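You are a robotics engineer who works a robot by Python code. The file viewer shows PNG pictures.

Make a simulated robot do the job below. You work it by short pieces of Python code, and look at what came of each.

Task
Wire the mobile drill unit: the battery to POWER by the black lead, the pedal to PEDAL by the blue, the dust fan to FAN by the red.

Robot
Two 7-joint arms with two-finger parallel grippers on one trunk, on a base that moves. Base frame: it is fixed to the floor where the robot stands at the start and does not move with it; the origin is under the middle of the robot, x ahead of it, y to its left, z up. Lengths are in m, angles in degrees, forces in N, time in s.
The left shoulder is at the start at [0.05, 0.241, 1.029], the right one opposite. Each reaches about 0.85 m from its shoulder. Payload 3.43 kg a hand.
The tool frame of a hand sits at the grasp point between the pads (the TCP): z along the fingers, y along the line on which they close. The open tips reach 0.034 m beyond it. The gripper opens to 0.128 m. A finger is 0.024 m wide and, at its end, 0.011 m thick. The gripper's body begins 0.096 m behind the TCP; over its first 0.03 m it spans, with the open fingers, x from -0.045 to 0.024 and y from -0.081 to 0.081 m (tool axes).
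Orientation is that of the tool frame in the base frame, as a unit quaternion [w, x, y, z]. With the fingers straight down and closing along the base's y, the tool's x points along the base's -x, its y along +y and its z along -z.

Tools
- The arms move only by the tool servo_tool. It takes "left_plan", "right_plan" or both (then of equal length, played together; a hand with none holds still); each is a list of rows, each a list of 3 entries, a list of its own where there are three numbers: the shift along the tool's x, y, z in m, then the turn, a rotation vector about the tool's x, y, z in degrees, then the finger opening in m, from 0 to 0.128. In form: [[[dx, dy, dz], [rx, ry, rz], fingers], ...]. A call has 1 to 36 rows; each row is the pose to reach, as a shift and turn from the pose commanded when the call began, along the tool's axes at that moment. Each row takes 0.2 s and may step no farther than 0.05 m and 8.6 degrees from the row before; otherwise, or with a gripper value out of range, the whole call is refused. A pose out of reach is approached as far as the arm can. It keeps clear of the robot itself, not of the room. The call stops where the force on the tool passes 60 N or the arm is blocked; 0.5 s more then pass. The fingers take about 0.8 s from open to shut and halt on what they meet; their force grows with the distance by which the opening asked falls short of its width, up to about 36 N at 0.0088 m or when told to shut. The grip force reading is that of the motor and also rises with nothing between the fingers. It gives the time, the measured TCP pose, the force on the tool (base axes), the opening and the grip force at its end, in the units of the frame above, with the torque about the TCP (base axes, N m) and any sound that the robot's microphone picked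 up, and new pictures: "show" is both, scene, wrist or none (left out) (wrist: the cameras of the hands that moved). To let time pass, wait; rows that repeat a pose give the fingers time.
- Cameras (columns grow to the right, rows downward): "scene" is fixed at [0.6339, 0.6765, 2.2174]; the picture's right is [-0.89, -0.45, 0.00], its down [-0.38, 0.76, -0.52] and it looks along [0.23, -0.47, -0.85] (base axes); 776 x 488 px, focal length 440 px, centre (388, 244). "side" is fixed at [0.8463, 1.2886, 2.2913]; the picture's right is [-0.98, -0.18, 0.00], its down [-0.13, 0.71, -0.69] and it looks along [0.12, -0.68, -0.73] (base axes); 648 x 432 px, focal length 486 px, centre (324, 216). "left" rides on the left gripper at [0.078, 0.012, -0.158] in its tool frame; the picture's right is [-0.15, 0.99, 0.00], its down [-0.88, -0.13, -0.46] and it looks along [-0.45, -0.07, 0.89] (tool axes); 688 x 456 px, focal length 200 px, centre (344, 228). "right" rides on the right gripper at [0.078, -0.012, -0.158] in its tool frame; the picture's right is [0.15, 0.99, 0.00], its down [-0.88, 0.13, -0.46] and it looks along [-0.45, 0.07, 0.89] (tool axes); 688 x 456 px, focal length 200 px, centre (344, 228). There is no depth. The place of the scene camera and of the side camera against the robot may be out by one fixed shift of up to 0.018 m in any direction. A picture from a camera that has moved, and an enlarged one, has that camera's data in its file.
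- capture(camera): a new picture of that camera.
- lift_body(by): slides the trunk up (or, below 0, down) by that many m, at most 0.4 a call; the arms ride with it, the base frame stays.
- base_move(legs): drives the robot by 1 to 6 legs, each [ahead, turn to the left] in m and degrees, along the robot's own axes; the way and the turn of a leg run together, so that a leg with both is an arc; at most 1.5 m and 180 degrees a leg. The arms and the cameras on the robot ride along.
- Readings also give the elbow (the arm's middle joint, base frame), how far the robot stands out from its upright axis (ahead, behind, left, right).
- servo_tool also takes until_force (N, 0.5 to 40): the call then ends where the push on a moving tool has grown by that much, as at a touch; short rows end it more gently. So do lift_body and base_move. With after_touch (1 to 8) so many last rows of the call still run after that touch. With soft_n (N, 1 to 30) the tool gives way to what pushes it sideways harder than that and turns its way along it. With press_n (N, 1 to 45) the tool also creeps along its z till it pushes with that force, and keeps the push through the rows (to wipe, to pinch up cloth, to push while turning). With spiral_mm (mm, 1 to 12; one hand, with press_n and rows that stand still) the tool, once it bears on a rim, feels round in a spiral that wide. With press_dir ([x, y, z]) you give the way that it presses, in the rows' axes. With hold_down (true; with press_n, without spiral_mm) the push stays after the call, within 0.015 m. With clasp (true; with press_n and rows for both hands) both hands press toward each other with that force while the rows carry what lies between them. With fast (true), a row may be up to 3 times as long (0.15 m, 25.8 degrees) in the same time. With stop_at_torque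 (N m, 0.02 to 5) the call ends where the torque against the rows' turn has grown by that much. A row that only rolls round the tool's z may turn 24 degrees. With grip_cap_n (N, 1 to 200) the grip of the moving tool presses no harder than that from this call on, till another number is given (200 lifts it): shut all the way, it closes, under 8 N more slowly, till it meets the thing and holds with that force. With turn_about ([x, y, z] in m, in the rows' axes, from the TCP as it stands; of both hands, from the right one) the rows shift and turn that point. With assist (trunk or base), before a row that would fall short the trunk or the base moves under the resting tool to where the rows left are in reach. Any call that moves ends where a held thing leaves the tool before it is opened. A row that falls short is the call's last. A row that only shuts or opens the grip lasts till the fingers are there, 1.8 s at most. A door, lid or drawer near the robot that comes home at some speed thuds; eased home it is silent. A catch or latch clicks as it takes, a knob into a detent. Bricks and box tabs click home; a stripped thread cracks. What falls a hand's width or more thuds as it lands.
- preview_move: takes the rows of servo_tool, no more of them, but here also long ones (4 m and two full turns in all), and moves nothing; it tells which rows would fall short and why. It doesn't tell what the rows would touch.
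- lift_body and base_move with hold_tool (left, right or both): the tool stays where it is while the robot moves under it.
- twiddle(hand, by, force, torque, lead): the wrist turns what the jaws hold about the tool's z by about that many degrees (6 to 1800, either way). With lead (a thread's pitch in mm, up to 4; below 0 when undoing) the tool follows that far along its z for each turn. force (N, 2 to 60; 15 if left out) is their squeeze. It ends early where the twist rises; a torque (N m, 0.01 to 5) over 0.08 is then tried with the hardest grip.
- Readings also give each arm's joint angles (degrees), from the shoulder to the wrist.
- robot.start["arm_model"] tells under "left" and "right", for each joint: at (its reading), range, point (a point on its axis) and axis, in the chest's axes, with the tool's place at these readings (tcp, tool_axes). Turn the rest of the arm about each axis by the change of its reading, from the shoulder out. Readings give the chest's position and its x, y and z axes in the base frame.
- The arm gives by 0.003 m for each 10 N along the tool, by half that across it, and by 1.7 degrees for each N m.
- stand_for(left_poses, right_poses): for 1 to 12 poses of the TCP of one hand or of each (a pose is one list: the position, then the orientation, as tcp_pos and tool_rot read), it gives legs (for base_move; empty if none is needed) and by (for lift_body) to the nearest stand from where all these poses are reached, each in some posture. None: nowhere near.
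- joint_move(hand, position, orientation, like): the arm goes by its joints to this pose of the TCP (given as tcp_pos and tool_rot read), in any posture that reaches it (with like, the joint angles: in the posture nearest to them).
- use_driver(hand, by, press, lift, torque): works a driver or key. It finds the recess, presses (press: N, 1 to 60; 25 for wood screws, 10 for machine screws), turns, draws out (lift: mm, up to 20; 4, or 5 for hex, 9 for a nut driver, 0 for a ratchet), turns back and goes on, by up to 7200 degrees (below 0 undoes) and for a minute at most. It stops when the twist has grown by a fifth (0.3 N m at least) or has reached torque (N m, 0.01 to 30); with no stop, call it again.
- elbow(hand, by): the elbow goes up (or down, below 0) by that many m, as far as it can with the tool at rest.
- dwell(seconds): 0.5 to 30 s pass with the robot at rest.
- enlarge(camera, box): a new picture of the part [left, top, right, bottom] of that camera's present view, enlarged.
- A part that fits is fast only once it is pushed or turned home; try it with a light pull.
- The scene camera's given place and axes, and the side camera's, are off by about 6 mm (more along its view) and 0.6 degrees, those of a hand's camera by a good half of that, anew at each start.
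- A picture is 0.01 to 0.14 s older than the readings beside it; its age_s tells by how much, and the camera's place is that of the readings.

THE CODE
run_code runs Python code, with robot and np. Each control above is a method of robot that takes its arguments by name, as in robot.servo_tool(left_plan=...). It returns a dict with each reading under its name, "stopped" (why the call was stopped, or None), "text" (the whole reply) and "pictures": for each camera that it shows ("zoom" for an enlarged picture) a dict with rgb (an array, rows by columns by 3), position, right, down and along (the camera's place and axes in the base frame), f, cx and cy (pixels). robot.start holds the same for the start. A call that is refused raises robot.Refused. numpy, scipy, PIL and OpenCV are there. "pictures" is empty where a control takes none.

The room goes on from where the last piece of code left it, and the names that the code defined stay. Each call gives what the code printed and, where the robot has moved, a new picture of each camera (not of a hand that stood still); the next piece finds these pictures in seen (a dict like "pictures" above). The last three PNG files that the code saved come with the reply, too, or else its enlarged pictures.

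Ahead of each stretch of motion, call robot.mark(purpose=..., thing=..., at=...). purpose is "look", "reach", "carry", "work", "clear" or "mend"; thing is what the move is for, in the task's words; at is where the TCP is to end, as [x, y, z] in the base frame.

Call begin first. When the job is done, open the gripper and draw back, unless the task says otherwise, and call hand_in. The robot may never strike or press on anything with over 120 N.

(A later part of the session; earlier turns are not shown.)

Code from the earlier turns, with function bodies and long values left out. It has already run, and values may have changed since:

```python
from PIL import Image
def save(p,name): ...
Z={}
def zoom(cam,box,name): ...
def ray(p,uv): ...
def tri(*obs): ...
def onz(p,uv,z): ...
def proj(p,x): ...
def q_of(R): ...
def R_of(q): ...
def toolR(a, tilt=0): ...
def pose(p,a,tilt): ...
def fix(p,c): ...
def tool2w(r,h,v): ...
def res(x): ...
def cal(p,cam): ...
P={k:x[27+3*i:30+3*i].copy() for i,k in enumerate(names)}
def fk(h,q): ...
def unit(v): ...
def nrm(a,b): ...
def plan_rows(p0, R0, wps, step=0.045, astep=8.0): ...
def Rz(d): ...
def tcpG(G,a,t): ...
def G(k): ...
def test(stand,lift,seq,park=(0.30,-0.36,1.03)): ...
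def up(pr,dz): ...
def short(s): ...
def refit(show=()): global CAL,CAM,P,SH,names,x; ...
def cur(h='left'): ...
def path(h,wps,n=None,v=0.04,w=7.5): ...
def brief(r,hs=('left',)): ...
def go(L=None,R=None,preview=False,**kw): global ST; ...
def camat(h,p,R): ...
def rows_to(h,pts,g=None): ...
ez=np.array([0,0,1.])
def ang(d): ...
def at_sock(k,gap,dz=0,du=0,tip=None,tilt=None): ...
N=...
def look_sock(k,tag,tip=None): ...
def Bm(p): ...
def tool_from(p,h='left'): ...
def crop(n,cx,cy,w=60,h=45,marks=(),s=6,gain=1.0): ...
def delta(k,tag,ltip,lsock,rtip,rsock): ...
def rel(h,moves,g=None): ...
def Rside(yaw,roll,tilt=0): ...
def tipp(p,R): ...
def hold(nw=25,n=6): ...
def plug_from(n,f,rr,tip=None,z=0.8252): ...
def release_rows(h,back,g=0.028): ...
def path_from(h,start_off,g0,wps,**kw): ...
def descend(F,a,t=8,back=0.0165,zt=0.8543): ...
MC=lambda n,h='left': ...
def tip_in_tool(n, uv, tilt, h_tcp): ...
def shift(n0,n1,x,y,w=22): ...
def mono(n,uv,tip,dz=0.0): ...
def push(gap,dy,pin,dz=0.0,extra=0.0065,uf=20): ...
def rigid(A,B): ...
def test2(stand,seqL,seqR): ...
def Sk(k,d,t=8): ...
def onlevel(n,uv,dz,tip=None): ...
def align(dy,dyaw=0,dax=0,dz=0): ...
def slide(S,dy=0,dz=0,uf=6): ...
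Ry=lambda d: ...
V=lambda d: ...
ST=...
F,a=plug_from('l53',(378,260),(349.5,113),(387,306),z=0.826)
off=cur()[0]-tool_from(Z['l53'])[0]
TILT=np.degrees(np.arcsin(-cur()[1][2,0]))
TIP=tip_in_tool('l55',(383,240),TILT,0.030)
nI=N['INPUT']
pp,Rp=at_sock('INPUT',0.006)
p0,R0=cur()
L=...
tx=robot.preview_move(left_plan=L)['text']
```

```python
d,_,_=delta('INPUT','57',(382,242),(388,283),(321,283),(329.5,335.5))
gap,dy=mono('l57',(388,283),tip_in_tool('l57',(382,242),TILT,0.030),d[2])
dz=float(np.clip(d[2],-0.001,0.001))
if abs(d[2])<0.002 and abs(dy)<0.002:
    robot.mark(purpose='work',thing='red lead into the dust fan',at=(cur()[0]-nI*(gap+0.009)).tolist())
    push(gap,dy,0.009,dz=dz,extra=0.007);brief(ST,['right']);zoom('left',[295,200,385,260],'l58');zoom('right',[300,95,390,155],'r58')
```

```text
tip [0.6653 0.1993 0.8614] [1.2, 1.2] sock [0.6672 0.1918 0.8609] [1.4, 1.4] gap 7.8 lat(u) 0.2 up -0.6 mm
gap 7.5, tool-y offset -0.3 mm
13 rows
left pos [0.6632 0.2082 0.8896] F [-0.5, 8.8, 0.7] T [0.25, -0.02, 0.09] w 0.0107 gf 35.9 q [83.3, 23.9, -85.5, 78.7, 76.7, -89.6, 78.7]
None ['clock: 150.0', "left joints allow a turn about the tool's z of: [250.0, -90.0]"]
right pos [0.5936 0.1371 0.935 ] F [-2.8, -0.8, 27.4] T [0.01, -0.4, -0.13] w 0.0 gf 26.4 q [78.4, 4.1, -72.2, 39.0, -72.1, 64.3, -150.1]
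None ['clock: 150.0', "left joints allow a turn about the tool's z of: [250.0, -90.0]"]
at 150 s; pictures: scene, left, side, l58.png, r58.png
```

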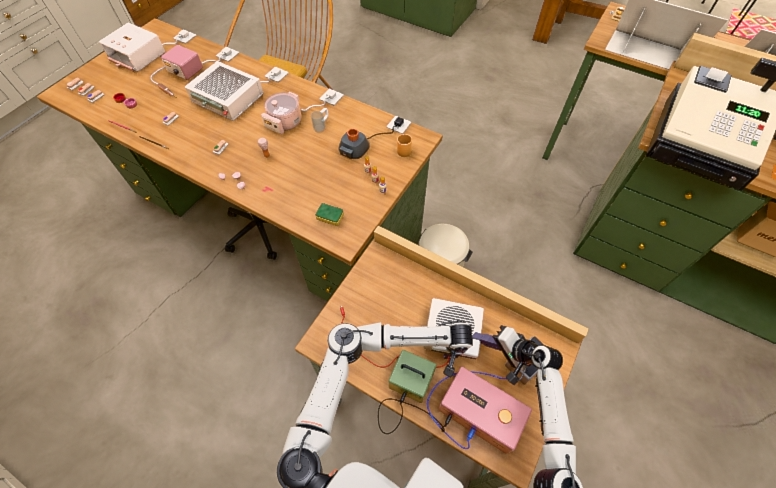

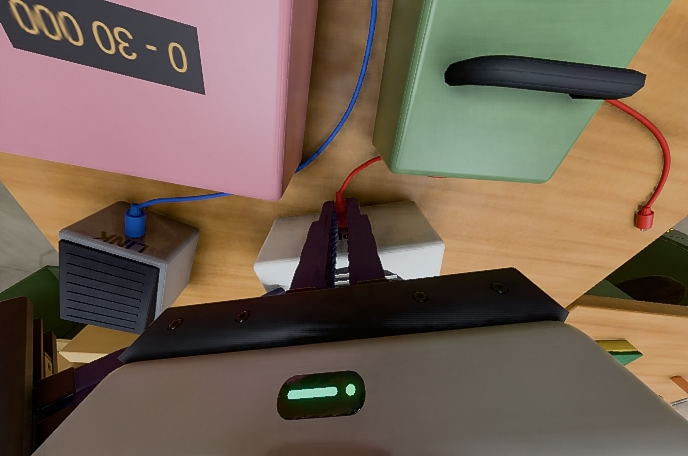

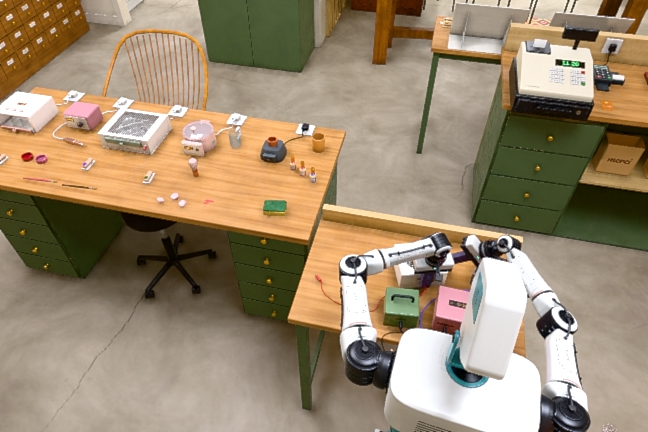

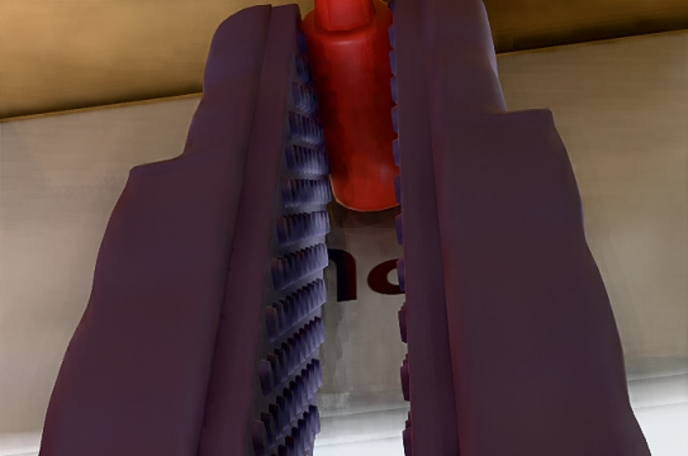

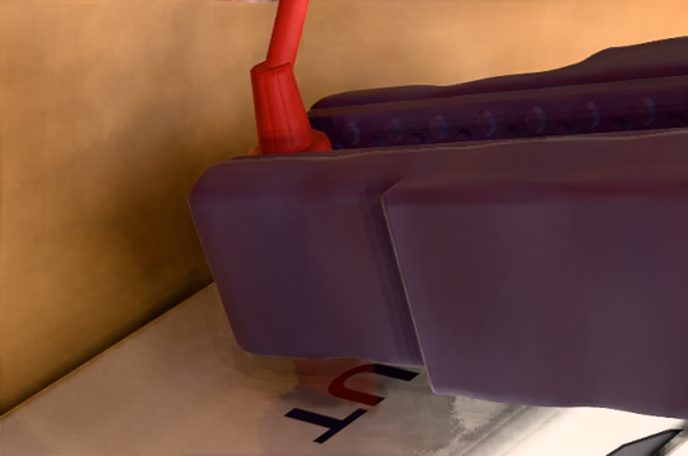

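```python
slide([0.001,0.002,0.003,0.0035],uf=10);brief(ST,['right']);zoom('left',[295,200,385,260],'l59')
```

```text
left pos [0.6637 0.2051 0.8914] F [-1.1, 12.5, 2.0] T [0.3, 0.02, 0.01] w 0.0107 gf 36.2 q [83.4, 23.7, -85.4, 77.9, 76.9, -89.6, 78.0]
None ['clock: 151.0', "left joints allow a turn about the tool's z of: [250.0, -110.0]", 'heard: snap']
right pos [0.5938 0.1368 0.935 ] F [-2.2, -2.2, 26.2] T [-0.04, -0.4, -0.19] w 0.0 gf 26.4 q [78.4, 4.0, -72.1, 38.9, -72.1, 64.2, -150.1]
None ['clock: 151.0', "left joints allow a turn about the tool's z of: [250.0, -110.0]", 'heard: snap']
at 151 s; pictures: scene, side, l59.png
```

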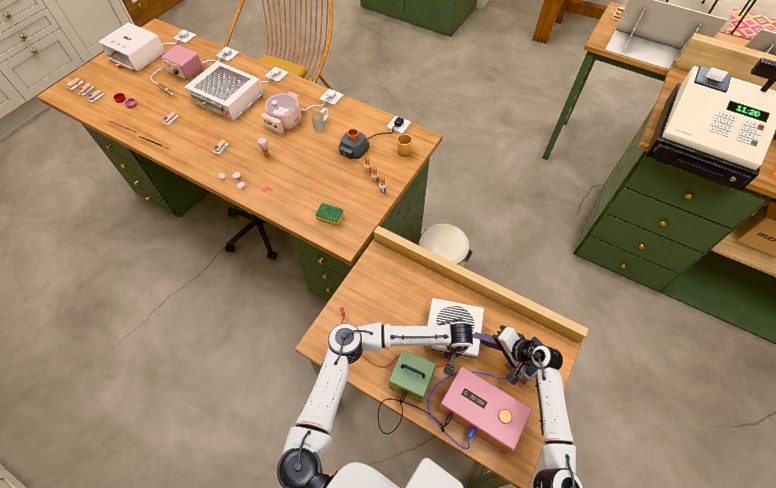

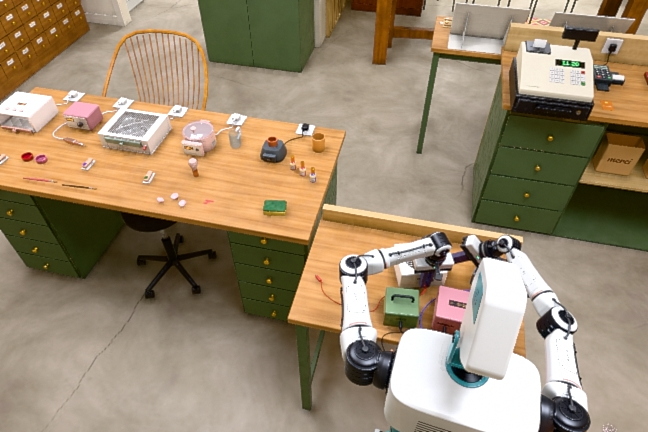

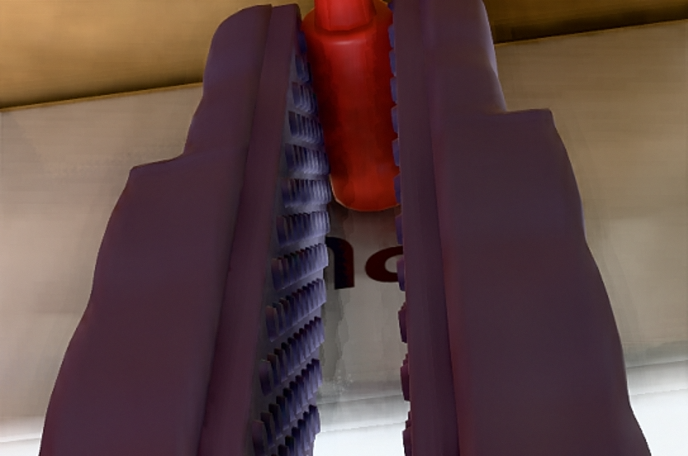

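```python
p0,R0=cur();n=unit([R0[0,0],R0[1,0],0])
robot.mark(purpose='clear',thing='red lead',at=(p0+ez*0.05).tolist())
go(release_rows('left',n*0.006,0.022))
zoom('scene',[325,280,455,362],'c60');zoom('scene',[420,365,550,460],'c61')
print([shift('c21','c61',*uv,w=18) for uv in[(384,228),(535,438),(447,410),(163,205)]])
```

```text
left pos [0.6642 0.203  0.8875] F [0.4, -0.2, -0.1] T [0.01, 0.01, 0.01] w 0.0218 gf 0.0 q [83.1, 23.9, -85.6, 78.6, 75.7, -89.1, 78.7]
None ['clock: 152.7', "left joints allow a turn about the tool's z of: [250.0, -90.0]"]
[(1, -3, 0.99), (0, 0, 0.87), (1, -3, 0.93), (1, -2, 0.99)]
at 153 s; pictures: scene, left, side, c60.png, c61.png
```

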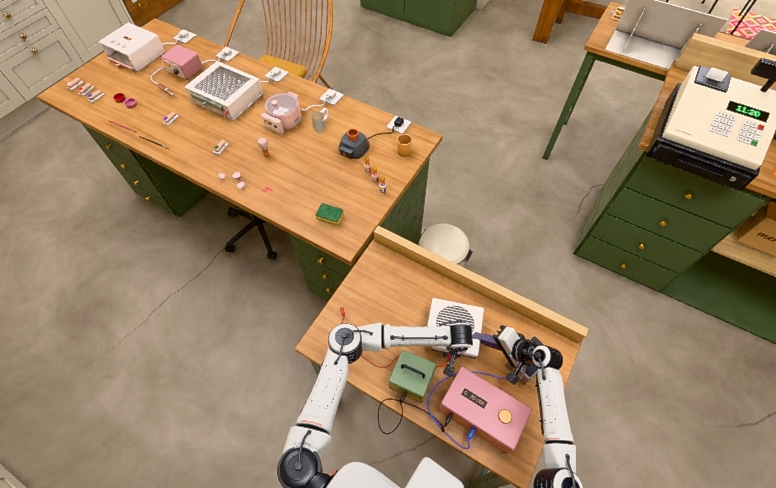

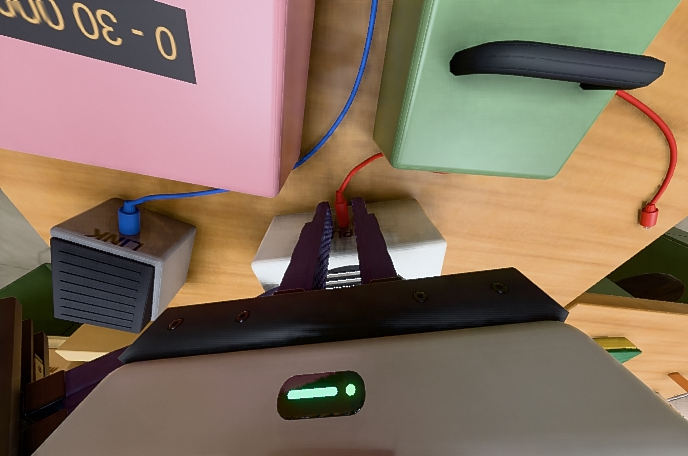

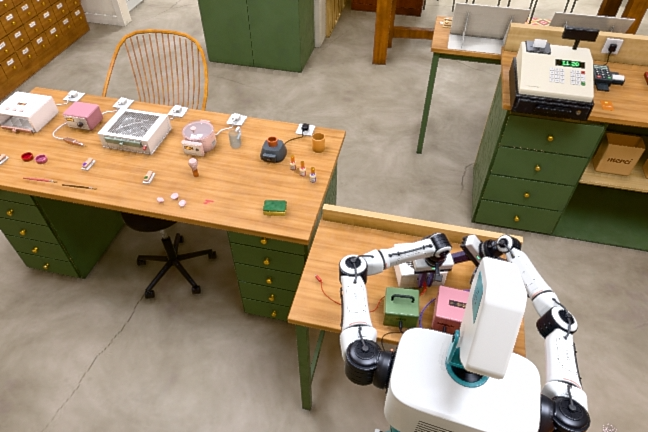

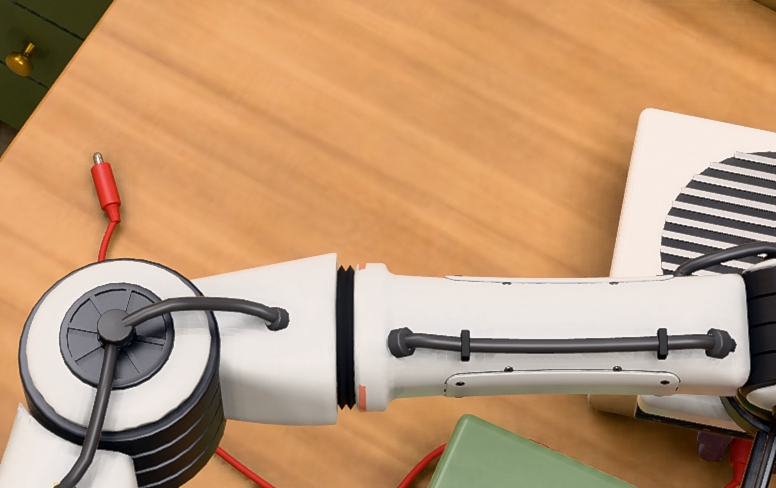

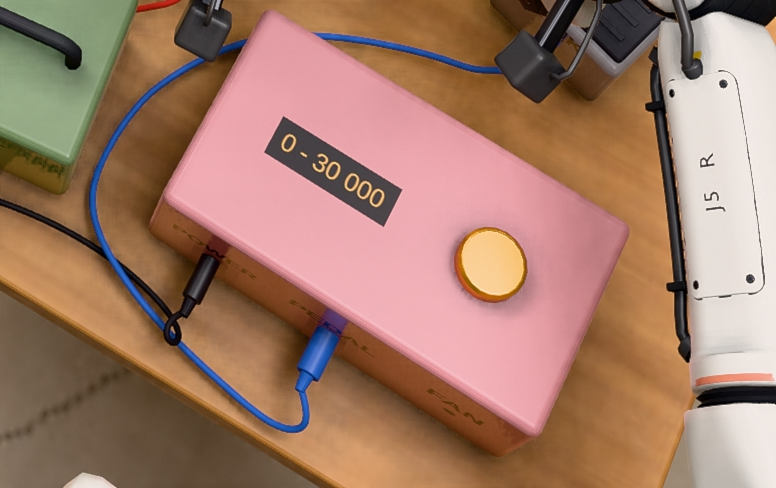

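```python
c=cal(Z['c61'],'scene');print('knob',onz(c,(494,262),0.928),'back edge',onz(c,(560,186),0.911),onz(c,(627,228),0.911),'FAN',onz(c,(449,412),0.86),P['FAN'])
P['FAN']=P['FAN']+np.array([0.0002,-0.0015,0])
F,a=plug_from('c60',(101,166),(110,207),(97,153),z=0.826)
pg,Rg=tcpG(F-a*0.017,a,8)
Rs=Rside(-84,28);ut=np.array([0.447,0.273,0.9135])
print(test2(ST['robot x, y, heading'],[up(Sk('FAN',.02),.03),Sk('FAN',.016),Sk('FAN',-0.005)],[(tipp(ut+ez*0.004,Rs),Rs)]*3))
p0,R0=cur();pr,R0r=cur('right')
L=path('left',[(p0+n*0.006+ez*0.06,R0,0.022),(np.array([0.73,0.215,0.985]),toolR(ang(-70),8),0.028),(np.array([0.97,0.225,0.955]),Rg,0.028),(pg-Rg[:,2]*0.04,Rg,0.028)],v=0.036)
Rr=path_from('right',ez*0.012,0.0,[(pr+ez*0.035+np.array([-0.015,0.004,0]),R0r,0.0),(tipp(ut+[0.03,-0.04,0.05],Rs),Rside(-92,35),0.0),(tipp(ut+ez*0.013,Rs),Rs,0.0)],n=len(L))
tx=robot.preview_move(left_plan=L,right_plan=Rr)['text'];print(len(L),len(Rr),tx)
if 'every row' in tx:
    robot.mark(purpose='reach',thing='red lead, other plug',at=pg.tolist())
    go(L,Rr);zoom('left',[295,177,385,237],'l62');c=cal(Z['l62'],'left');print(proj(c,F),proj(c,F-a*0.0255))
```

```text
knob [0.4568 0.3163 0.928 ] back edge [0.4346 0.2562 0.911 ] [0.3943 0.2611 0.911 ] FAN [0.4438 0.3845 0.86  ] [0.4439 0.3852 0.86  ]
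front [1.0628 0.2064 0.826 ] rear [1.0454 0.2261 0.826 ] dir -47.5
every row is in reach
15 15 every row is in reach
left pos [1.0429 0.2262 0.8941] F [0.3, -0.8, 0.6] T [-0.01, -0.01, -0.02] w 0.0285 gf 0.0 q [74.8, 71.7, -75.0, 86.2, 78.0, -86.7, 64.9]
right pos [0.4327 0.2722 0.9569] F [0.3, 0.0, 0.7] T [-0.02, 0.0, -0.02] w 0.0 gf 26.4 q [83.2, 32.6, -75.8, 75.7, -74.5, 87.5, -151.2]
None ['clock: 157.1', "left joints allow a turn about the tool's z of: [230.0, -100.0]", "right joints allow a turn about the tool's z of: [350.0, -20.0]"]
[383.1549 276.3488] [358.1095 129.2064]
at 157 s; pictures: scene, right, left, side, l62.png
```

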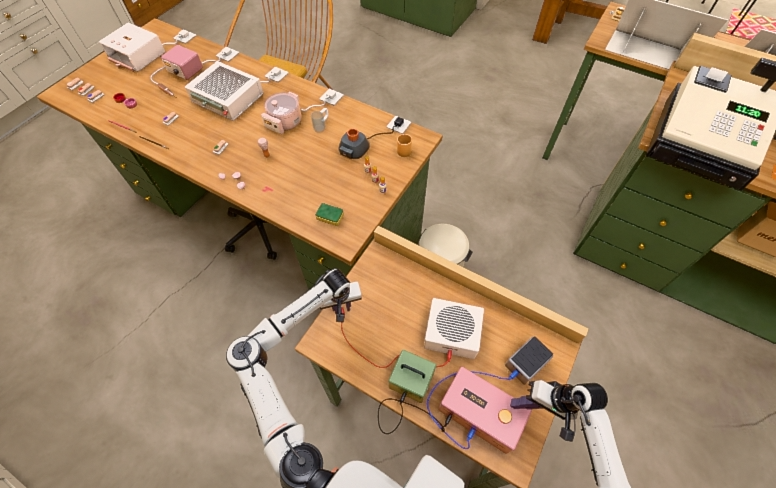

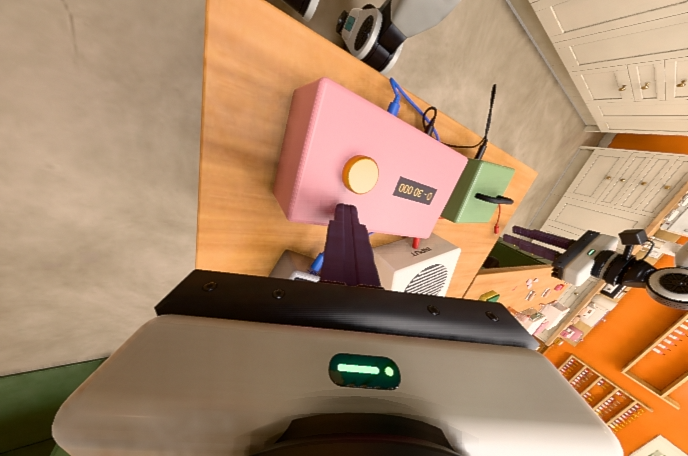

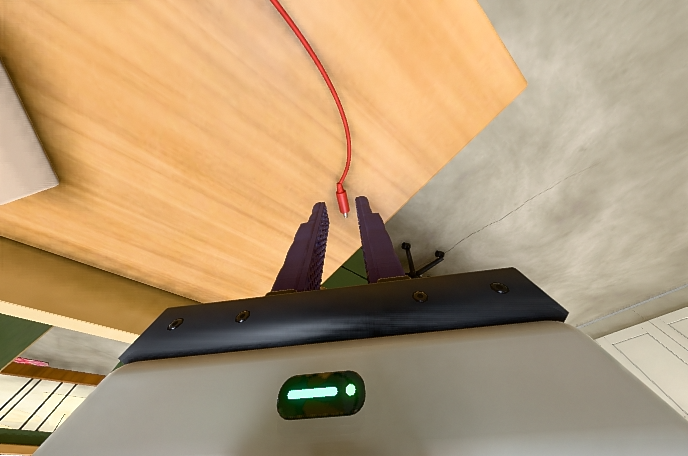

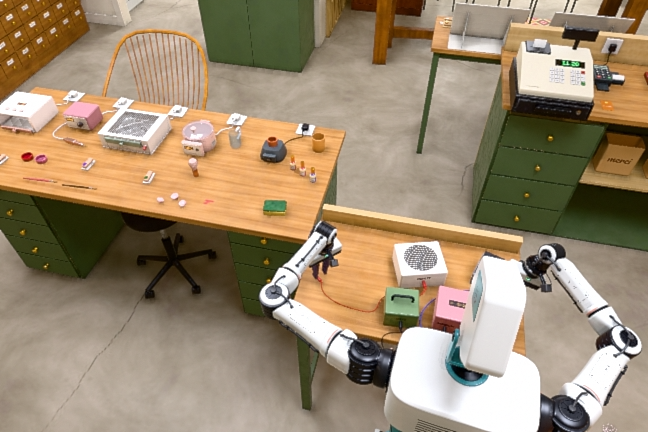

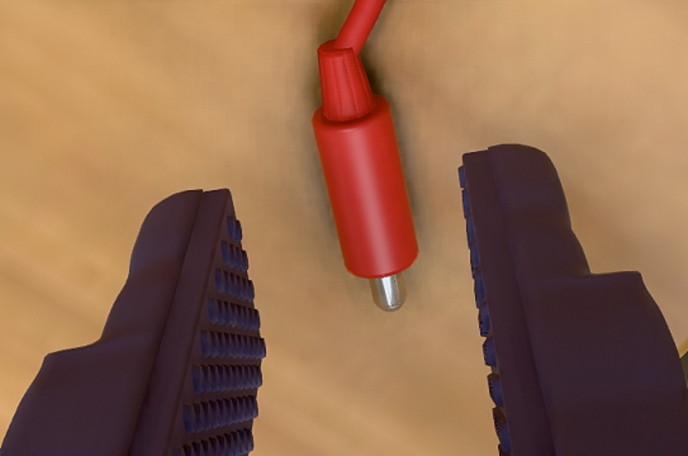

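```python
F,a=plug_from('l62',(382,260),(351,112),(391,307),z=0.826)
off=cur()[0]-tool_from(Z['l62'])[0];print(off)
descend(F+off*np.array([1,1,0])*0.5,a,back=0.017,zt=0.855)
if abs(cur()[0][2]-0.856)<0.0025:
    go([[[0,0,0],[0,0,0],0.0]]);zoom('left',[295,200,385,260],'l63')
    zoom('scene',[370,335,500,455],'c63')
```

```text
front [1.061  0.2087 0.826 ] rear [1.0432 0.2269 0.826 ] dir -45.8
[-0.0002 -0.0003  0.0007]
aim [1.0461 0.2238 0.855 ]
left pos [1.0472 0.2224 0.8555] F [0.4, -0.1, 0.3] T [0.0, 0.01, 0.02] w 0.0283 gf 0.0 q [70.4, 70.7, -76.0, 84.1, 76.8, -81.4, 66.0]
stopped in row 11 (left hand): the force on the tool changed by as much as was asked; the commanded pose now lies on the row's line, as far along as the tool got ['clock: 160.7', "left joints allow a turn about the tool's z of: [240.0, -100.0]", "stopped in row 11 (left hand): the force on the tool changed by as much as was asked; the commanded pose now lies on the row's line, as far along as the tool got"]
left pos [1.0473 0.2225 0.8555] F [0.2, -0.2, 0.8] T [-0.01, 0.03, 0.02] w 0.0106 gf 35.8 q [70.4, 70.8, -76.0, 84.1, 76.8, -81.5, 66.0]
None ['clock: 161.4', "left joints allow a turn about the tool's z of: [240.0, -100.0]"]
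at 161 s; pictures: scene, left, side, l63.png, c63.png
```

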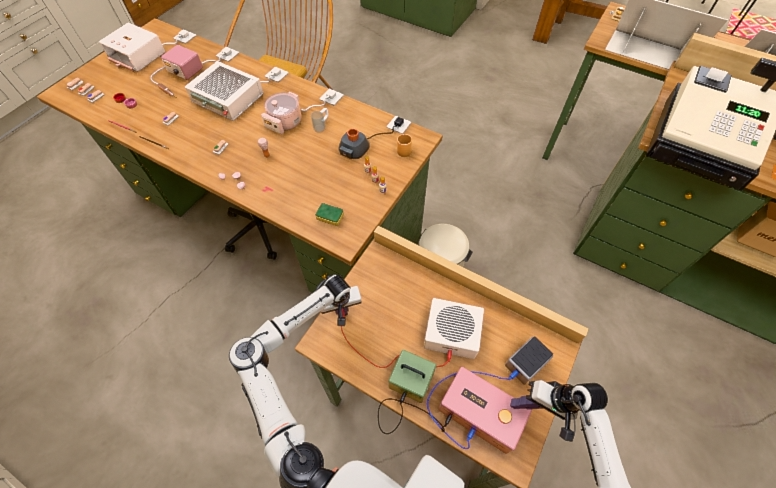

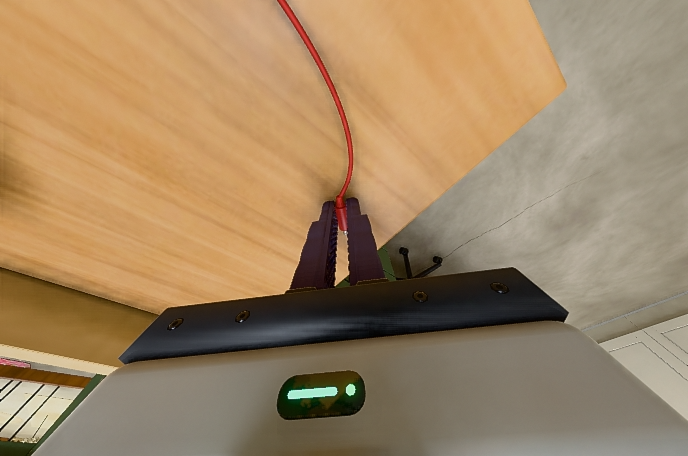

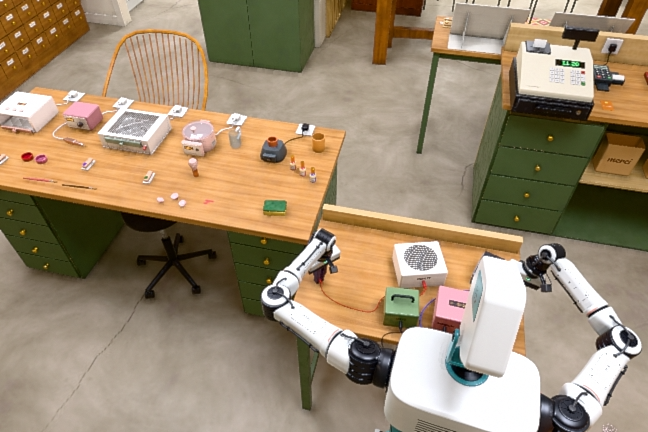

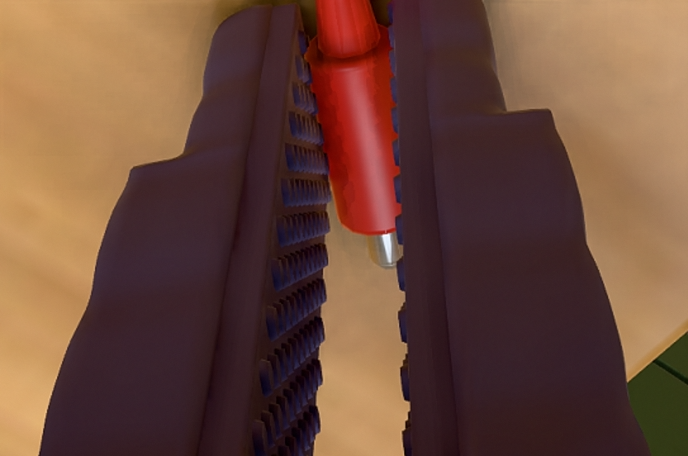

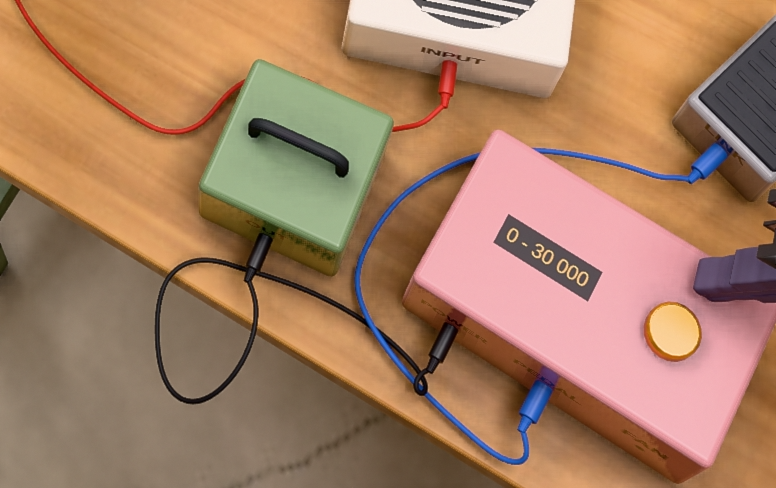

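```python
TILT=np.degrees(np.arcsin(-cur()[1][2,0]));TIP=tip_in_tool('l63',(387,263),TILT,0.0295);print(TILT,TIP)
nF=N['FAN'];pp,Rp=at_sock('FAN',0.007);print(pp)
p0,R0=cur()
L=path('left',[(p0+np.array([-0.015,0,0.05]),Ry(-50),0.0),(np.array([0.86,0.205,0.985]),Ry(-72),0.0),(np.array([0.69,0.205,1.0]),Ry(-88),0.0),(np.array([0.64,0.265,0.99]),Ry(-92),0.0),(np.array([0.652,0.385,0.958]),toolR(ang(-93),6),0.0),(np.array([0.615,0.435,0.928]),toolR(ang(-94),5),0.0),(np.array([0.485,0.432,0.92]),Rp,0.0),(pp,Rp,0.0)],v=0.03)
tx=robot.preview_move(left_plan=L)['text'];print(len(L),tx)
if 'every row' in tx and len(L)<=36:
    robot.mark(purpose='carry',thing='red lead',at=pp.tolist())
    go(L);brief(ST,['right']);zoom('left',[295,200,385,260],'l64');print(tool_from(Z['l64'])[0])
```

```text
7.907036554323819 [-0.0268 -0.0001  0.0335]
[0.4481 0.4216 0.8895]
30 every row is in reach
left pos [0.4479 0.4208 0.8878] F [-0.9, -1.3, -0.5] T [-0.03, -0.03, 0.01] w 0.0106 gf 35.5 q [81.6, -7.2, -88.3, 89.0, 73.7, -94.0, 97.8]
None ['clock: 167.9', "left joints allow a turn about the tool's z of: [270.0, -80.0]"]
right pos [0.4328 0.2723 0.9566] F [-0.7, -0.3, 1.0] T [0.03, 0.02, 0.03] w 0.0 gf 26.5 q [83.0, 32.6, -75.8, 75.7, -74.5, 87.4, -151.2]
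None ['clock: 167.9', "left joints allow a turn about the tool's z of: [270.0, -80.0]"]
[0.4484 0.421  0.8876]
at 168 s; pictures: scene, left, side, l64.png
```

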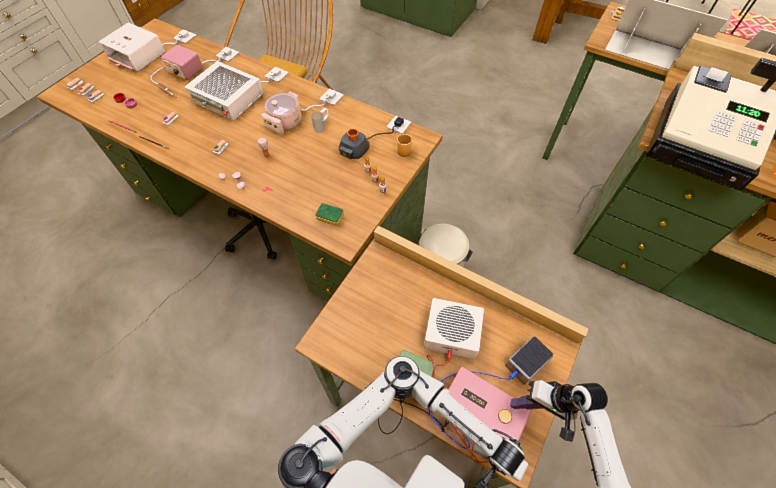

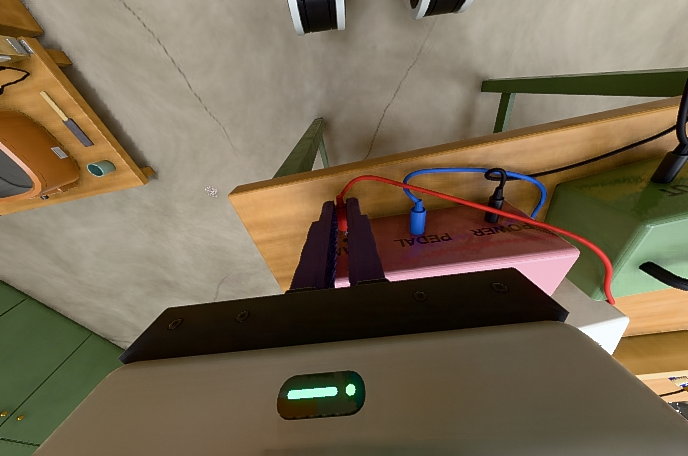

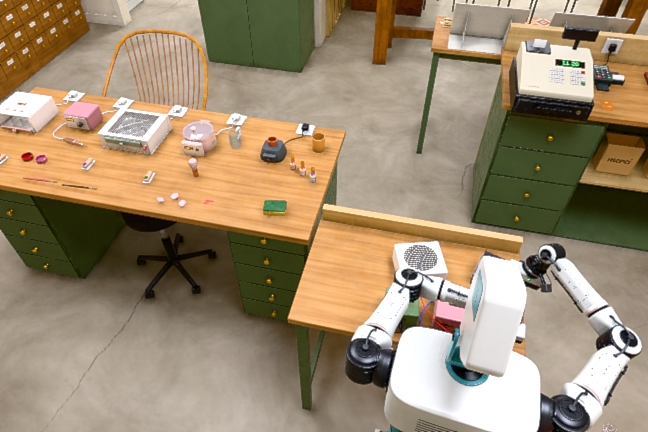

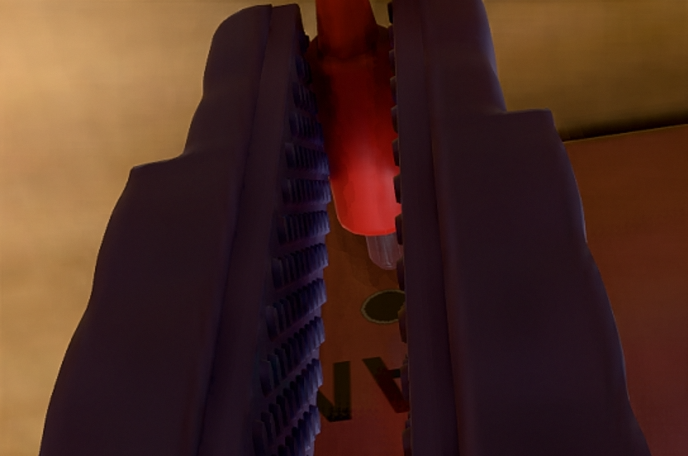

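```python
robot.mark(purpose='work',thing='drill unit (hold it steady)',at=(cur('right')[0]-ez*0.007).tolist())
hold(25,6);brief(ST)
zoom('left',[295,200,385,260],'l65');print(tool_from(Z['l65'])[0])
crop('l65',385,285,60,60,[(387,264)],s=6,gain=3).save('b.png')
zoom('scene',[390,335,520,455],'c65')
```

```text
right pos [0.4327 0.2716 0.9502] F [-4.3, 3.8, 26.6] T [0.06, -0.03, -0.01] w 0.0 gf 26.5 q [81.9, 32.9, -75.7, 75.9, -74.9, 86.2, -152.2]
None ['clock: 169.5', "right joints allow a turn about the tool's z of: [350.0, -20.0]"]
left pos [0.4486 0.4218 0.89  ] F [-0.2, -0.2, 0.0] T [-0.02, 0.0, 0.02] w 0.0106 gf 36.0 q [81.6, -7.2, -88.3, 89.0, 73.7, -94.0, 97.8]
None ['clock: 169.5', "right joints allow a turn about the tool's z of: [350.0, -20.0]"]
[0.4478 0.4227 0.8884]
at 170 s; pictures: scene, right, side, l65.png, b.png, c65.png
```

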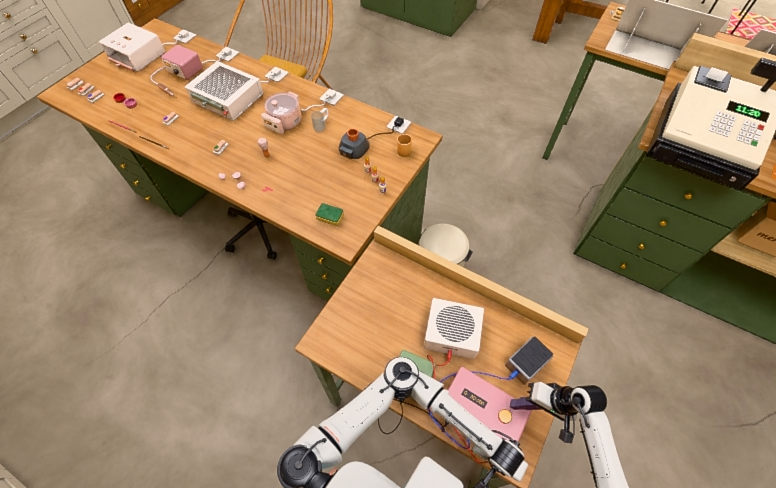

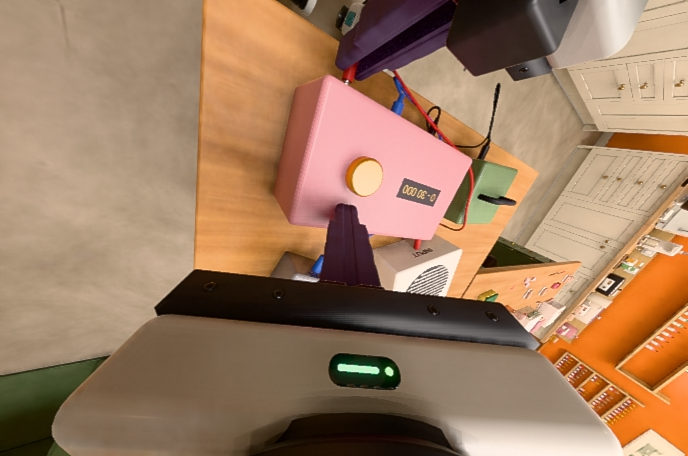

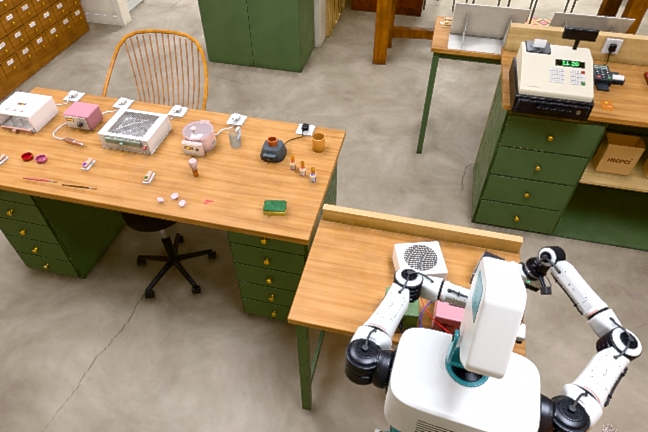

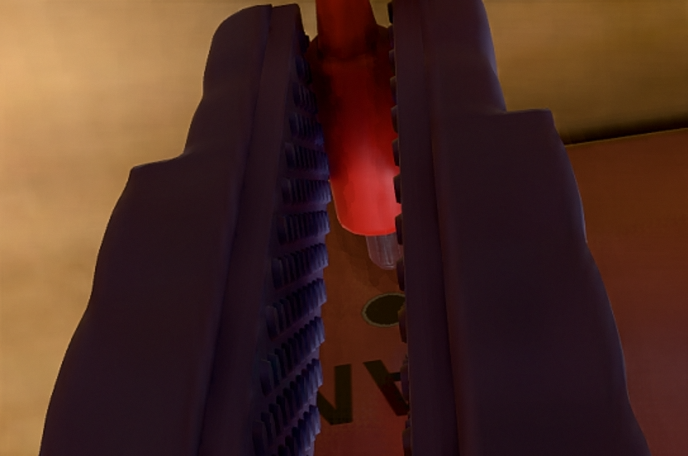

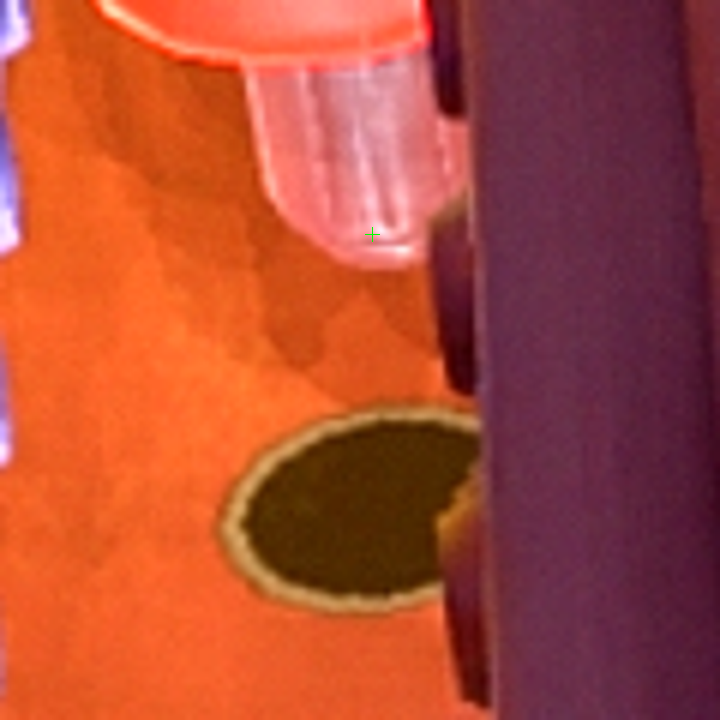

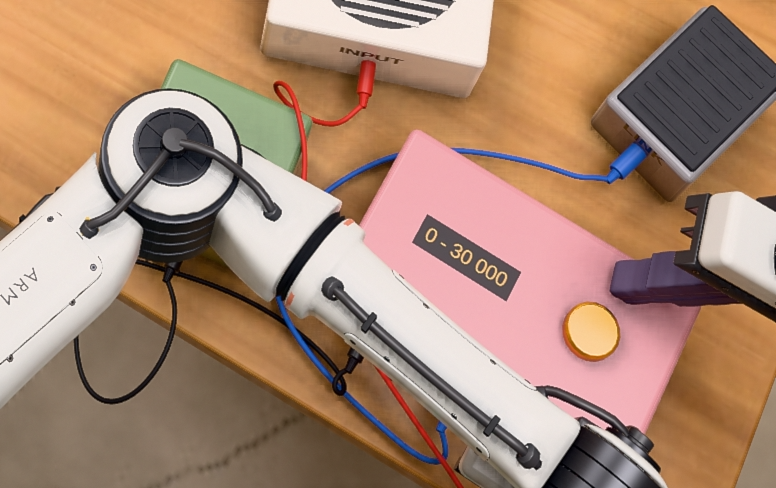

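```python
gap,dy=mono('l65',(388,309.5),tip_in_tool('l65',(387,264),TILT,0.0295),0.0007)
robot.mark(purpose='work',thing='red lead into FAN',at=(cur()[0]-nF*(gap+0.009)).tolist())
push(gap,dy,0.009,dz=0.0007,extra=0.0085);brief(ST,['right']);zoom('left',[295,200,385,260],'l66')
```

```text
gap 7.4, tool-y offset -1.0 mm
14 rows
left pos [0.4448 0.4023 0.8893] F [1.1, 10.1, 2.4] T [0.24, -0.06, 0.02] w 0.0106 gf 35.9 q [81.7, -7.3, -87.5, 84.3, 74.4, -93.2, 93.3]
None ['clock: 172.7', "left joints allow a turn about the tool's z of: [260.0, -80.0]", 'heard: snap']
right pos [0.4322 0.2701 0.9499] F [-2.8, -1.7, 23.1] T [-0.12, -0.02, 0.14] w 0.0 gf 26.4 q [81.9, 32.9, -75.7, 75.7, -75.2, 85.9, -152.5]
None ['clock: 172.7', "left joints allow a turn about the tool's z of: [260.0, -80.0]", 'heard: snap']
at 173 s; pictures: scene, left, side, l66.png
```

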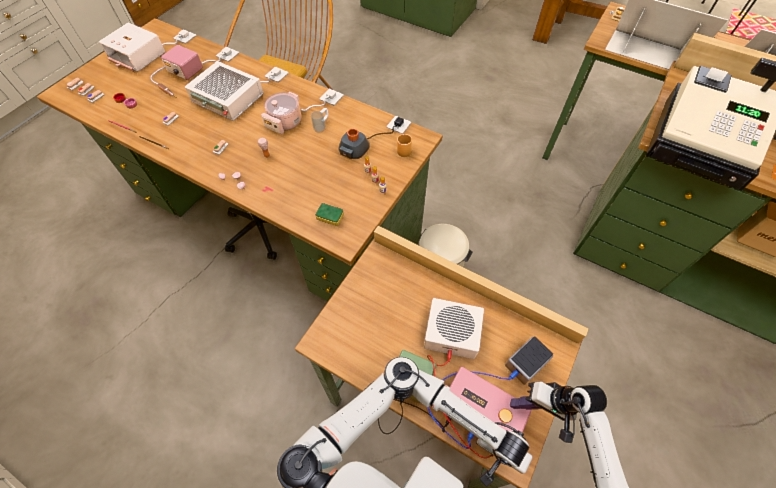

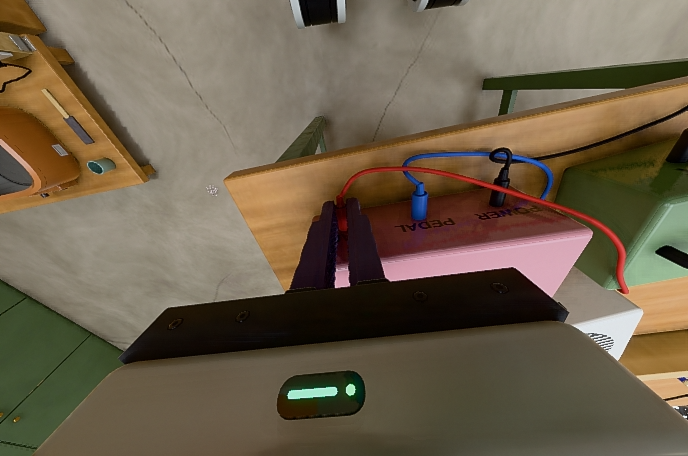

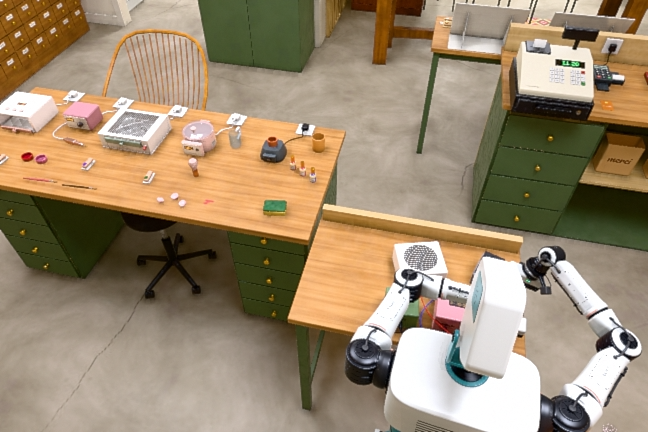

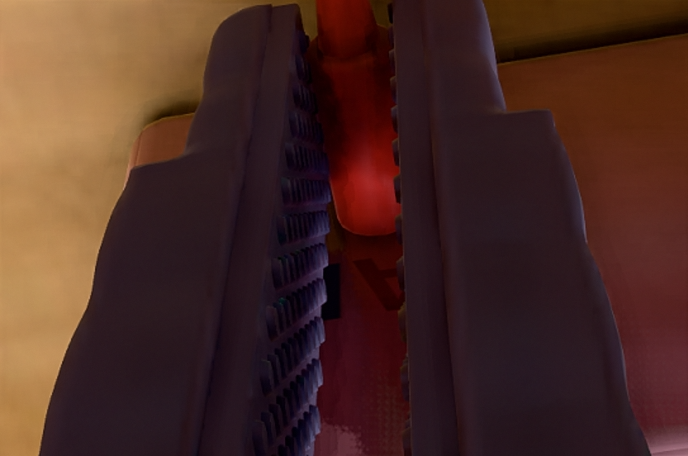

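```python
p0,R0=cur();n=unit([R0[0,0],R0[1,0],0])
endL=np.array([0.68,0.295,1.05]);robot.mark(purpose='clear',thing='red lead',at=endL.tolist())
go(release_rows('left',n*0.005,0.028))
p0,R0=cur();pr,R0r=cur('right')
L=path('left',[(p0+n*0.006+ez*0.06,R0,0.028),(np.array([0.50,0.39,1.02]),toolR(ang(-96),5),0.06),(endL,toolR(ang(-96),3),0.128)],v=0.03)
Rr=path_from('right',ez*0.013,0.0,[(pr+ez*0.045+np.array([-0.01,0,0]),R0r,0.0),(np.array([0.30,0.36,1.08]),Rside(-95,15),0.128)],n=len(L))
tx=robot.preview_move(left_plan=L,right_plan=Rr)['text'];print(len(L),len(Rr),tx)
if 'every row' in tx:
    go(L,Rr)
    cl=cal(robot.capture(camera='left')['pictures']['left'],'left');print(cl['position'])
    for k in('POWER','FAN','OUT'):
        u=proj(cl,P[k]+N[k]*0.015).astype(int);zoom('left',[int(u[0]-45),int(u[1]-30),int(u[0]+45),int(u[1]+30)],'lf'+k)
```

```text
left pos [0.4435 0.4006 0.8887] F [-0.1, 0.1, 0.2] T [0.01, 0.01, 0.0] w 0.0276 gf 0.1 q [81.6, -7.2, -87.9, 85.0, 73.4, -93.2, 94.1]
None ['clock: 174.2', "left joints allow a turn about the tool's z of: [260.0, -80.0]"]
13 13 every row is in reach
left pos [0.681  0.2961 1.0492] F [0.0, 0.3, 0.6] T [-0.03, 0.02, -0.01] w 0.1281 gf 0.1 q [101.0, 32.3, -80.4, 96.2, 98.6, -103.3, 67.7]
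right pos [0.3023 0.3603 1.0801] F [0.4, -0.4, 0.6] T [0.01, -0.01, -0.01] w 0.1276 gf 0.1 q [98.4, 53.6, -72.7, 93.8, -71.0, 104.9, -137.0]
None ['clock: 177.9', "left joints allow a turn about the tool's z of: [240.0, -100.0]", "right joints allow a turn about the tool's z of: [330.0, -30.0]"]
[0.7028 0.3755 1.1946]
at 178 s; pictures: scene, right, left, side, lfPOWER.png, lfFAN.png, lfOUT.png
```

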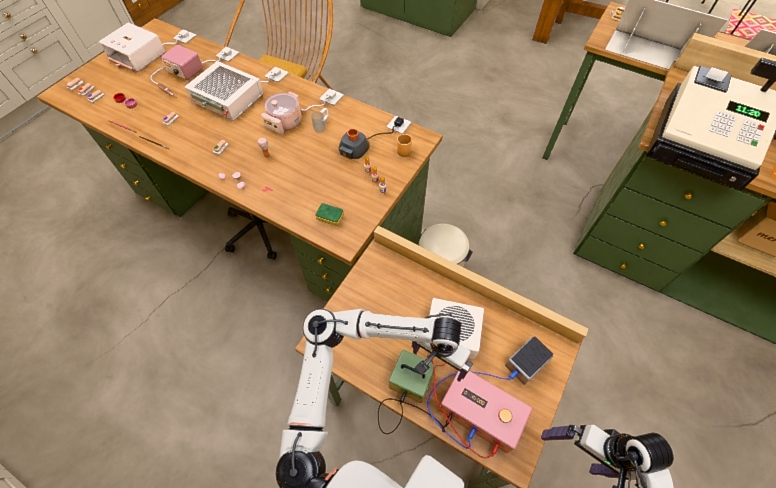

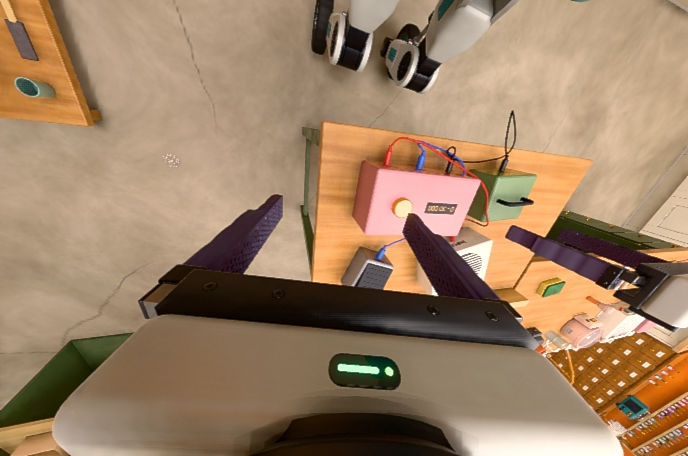

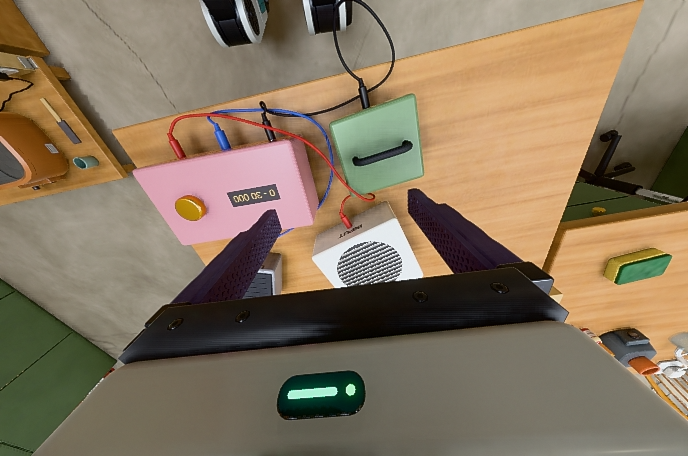

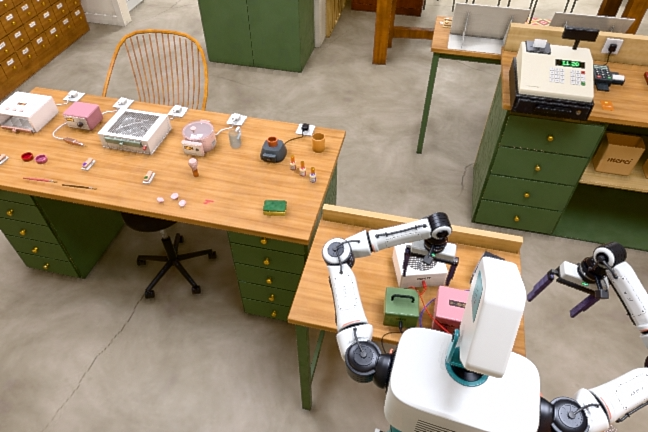

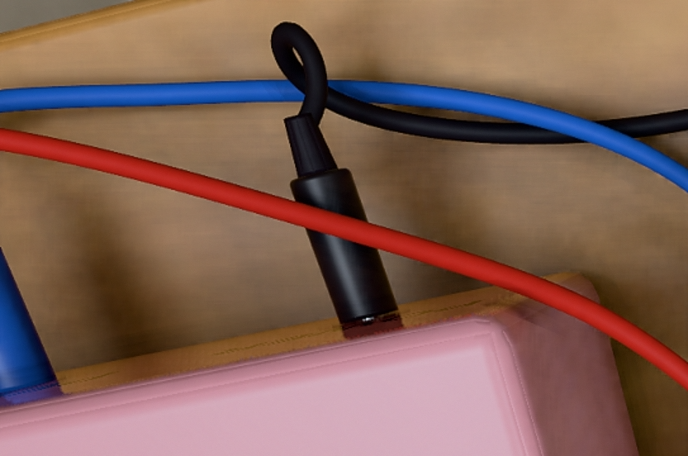

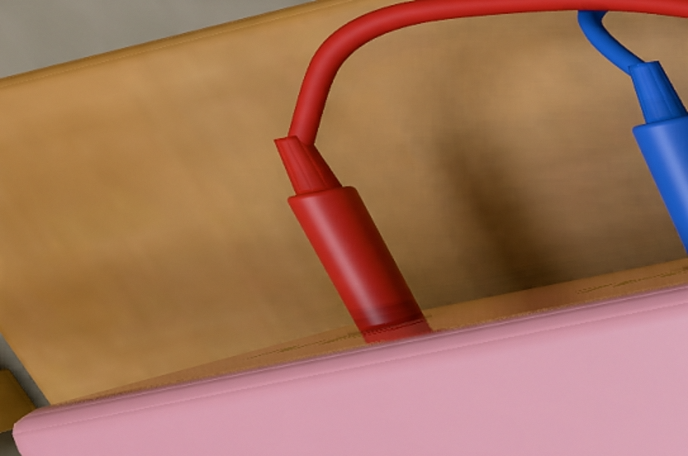

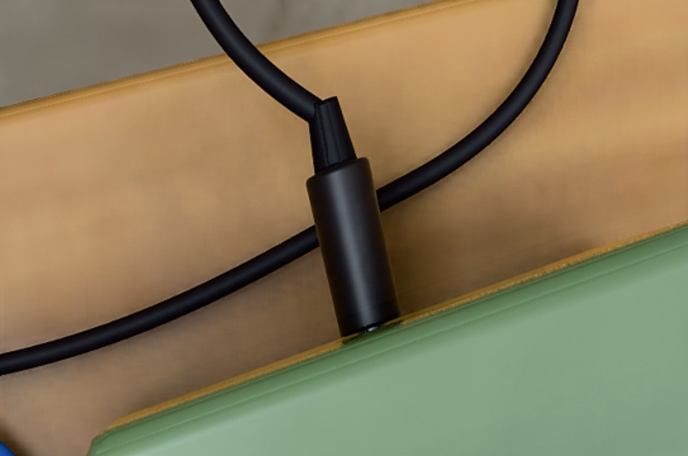

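```python
ims=[crop('lfPOWER',370,318,50,30,s=5,gain=1.8),crop('lfOUT',370,325,50,30,s=5,gain=1.8),crop('lfFAN',395,328,50,30,s=5,gain=1.8)]
u=proj(cl,P['PEDAL']+N['PEDAL']*0.015).astype(int);zoom('left',[int(u[0]-45),int(u[1]-30),int(u[0]+45),int(u[1]+30)],'lfPEDAL')
ims.append(crop('lfPEDAL',385,320,50,30,s=5,gain=1.8))
M=Image.new('RGB',(1000,600))
for i,im in enumerate(ims):M.paste(im,((i%2)*500,(i//2)*300))
zoom('scene',[370,290,570,470],'cfin')
zoom('left',[300,190,390,250],'lfINPUT')
M.save('m.png')
c=cal(Z['lfPOWER'],'left');print('POWER body length seen',np.linalg.norm(onz(c,(322,176),0.86)-onz(c,(371,316),0.86)))
c=cal(Z['lfFAN'],'left');print('FAN body length seen',np.linalg.norm(onz(c,(322,194),0.86)-onz(c,(394,326),0.86)))
```

```text
POWER body length seen 0.02540002233851406
FAN body length seen 0.02577512202772625
at 178 s; pictures: cfin.png, lfINPUT.png, m.png
```

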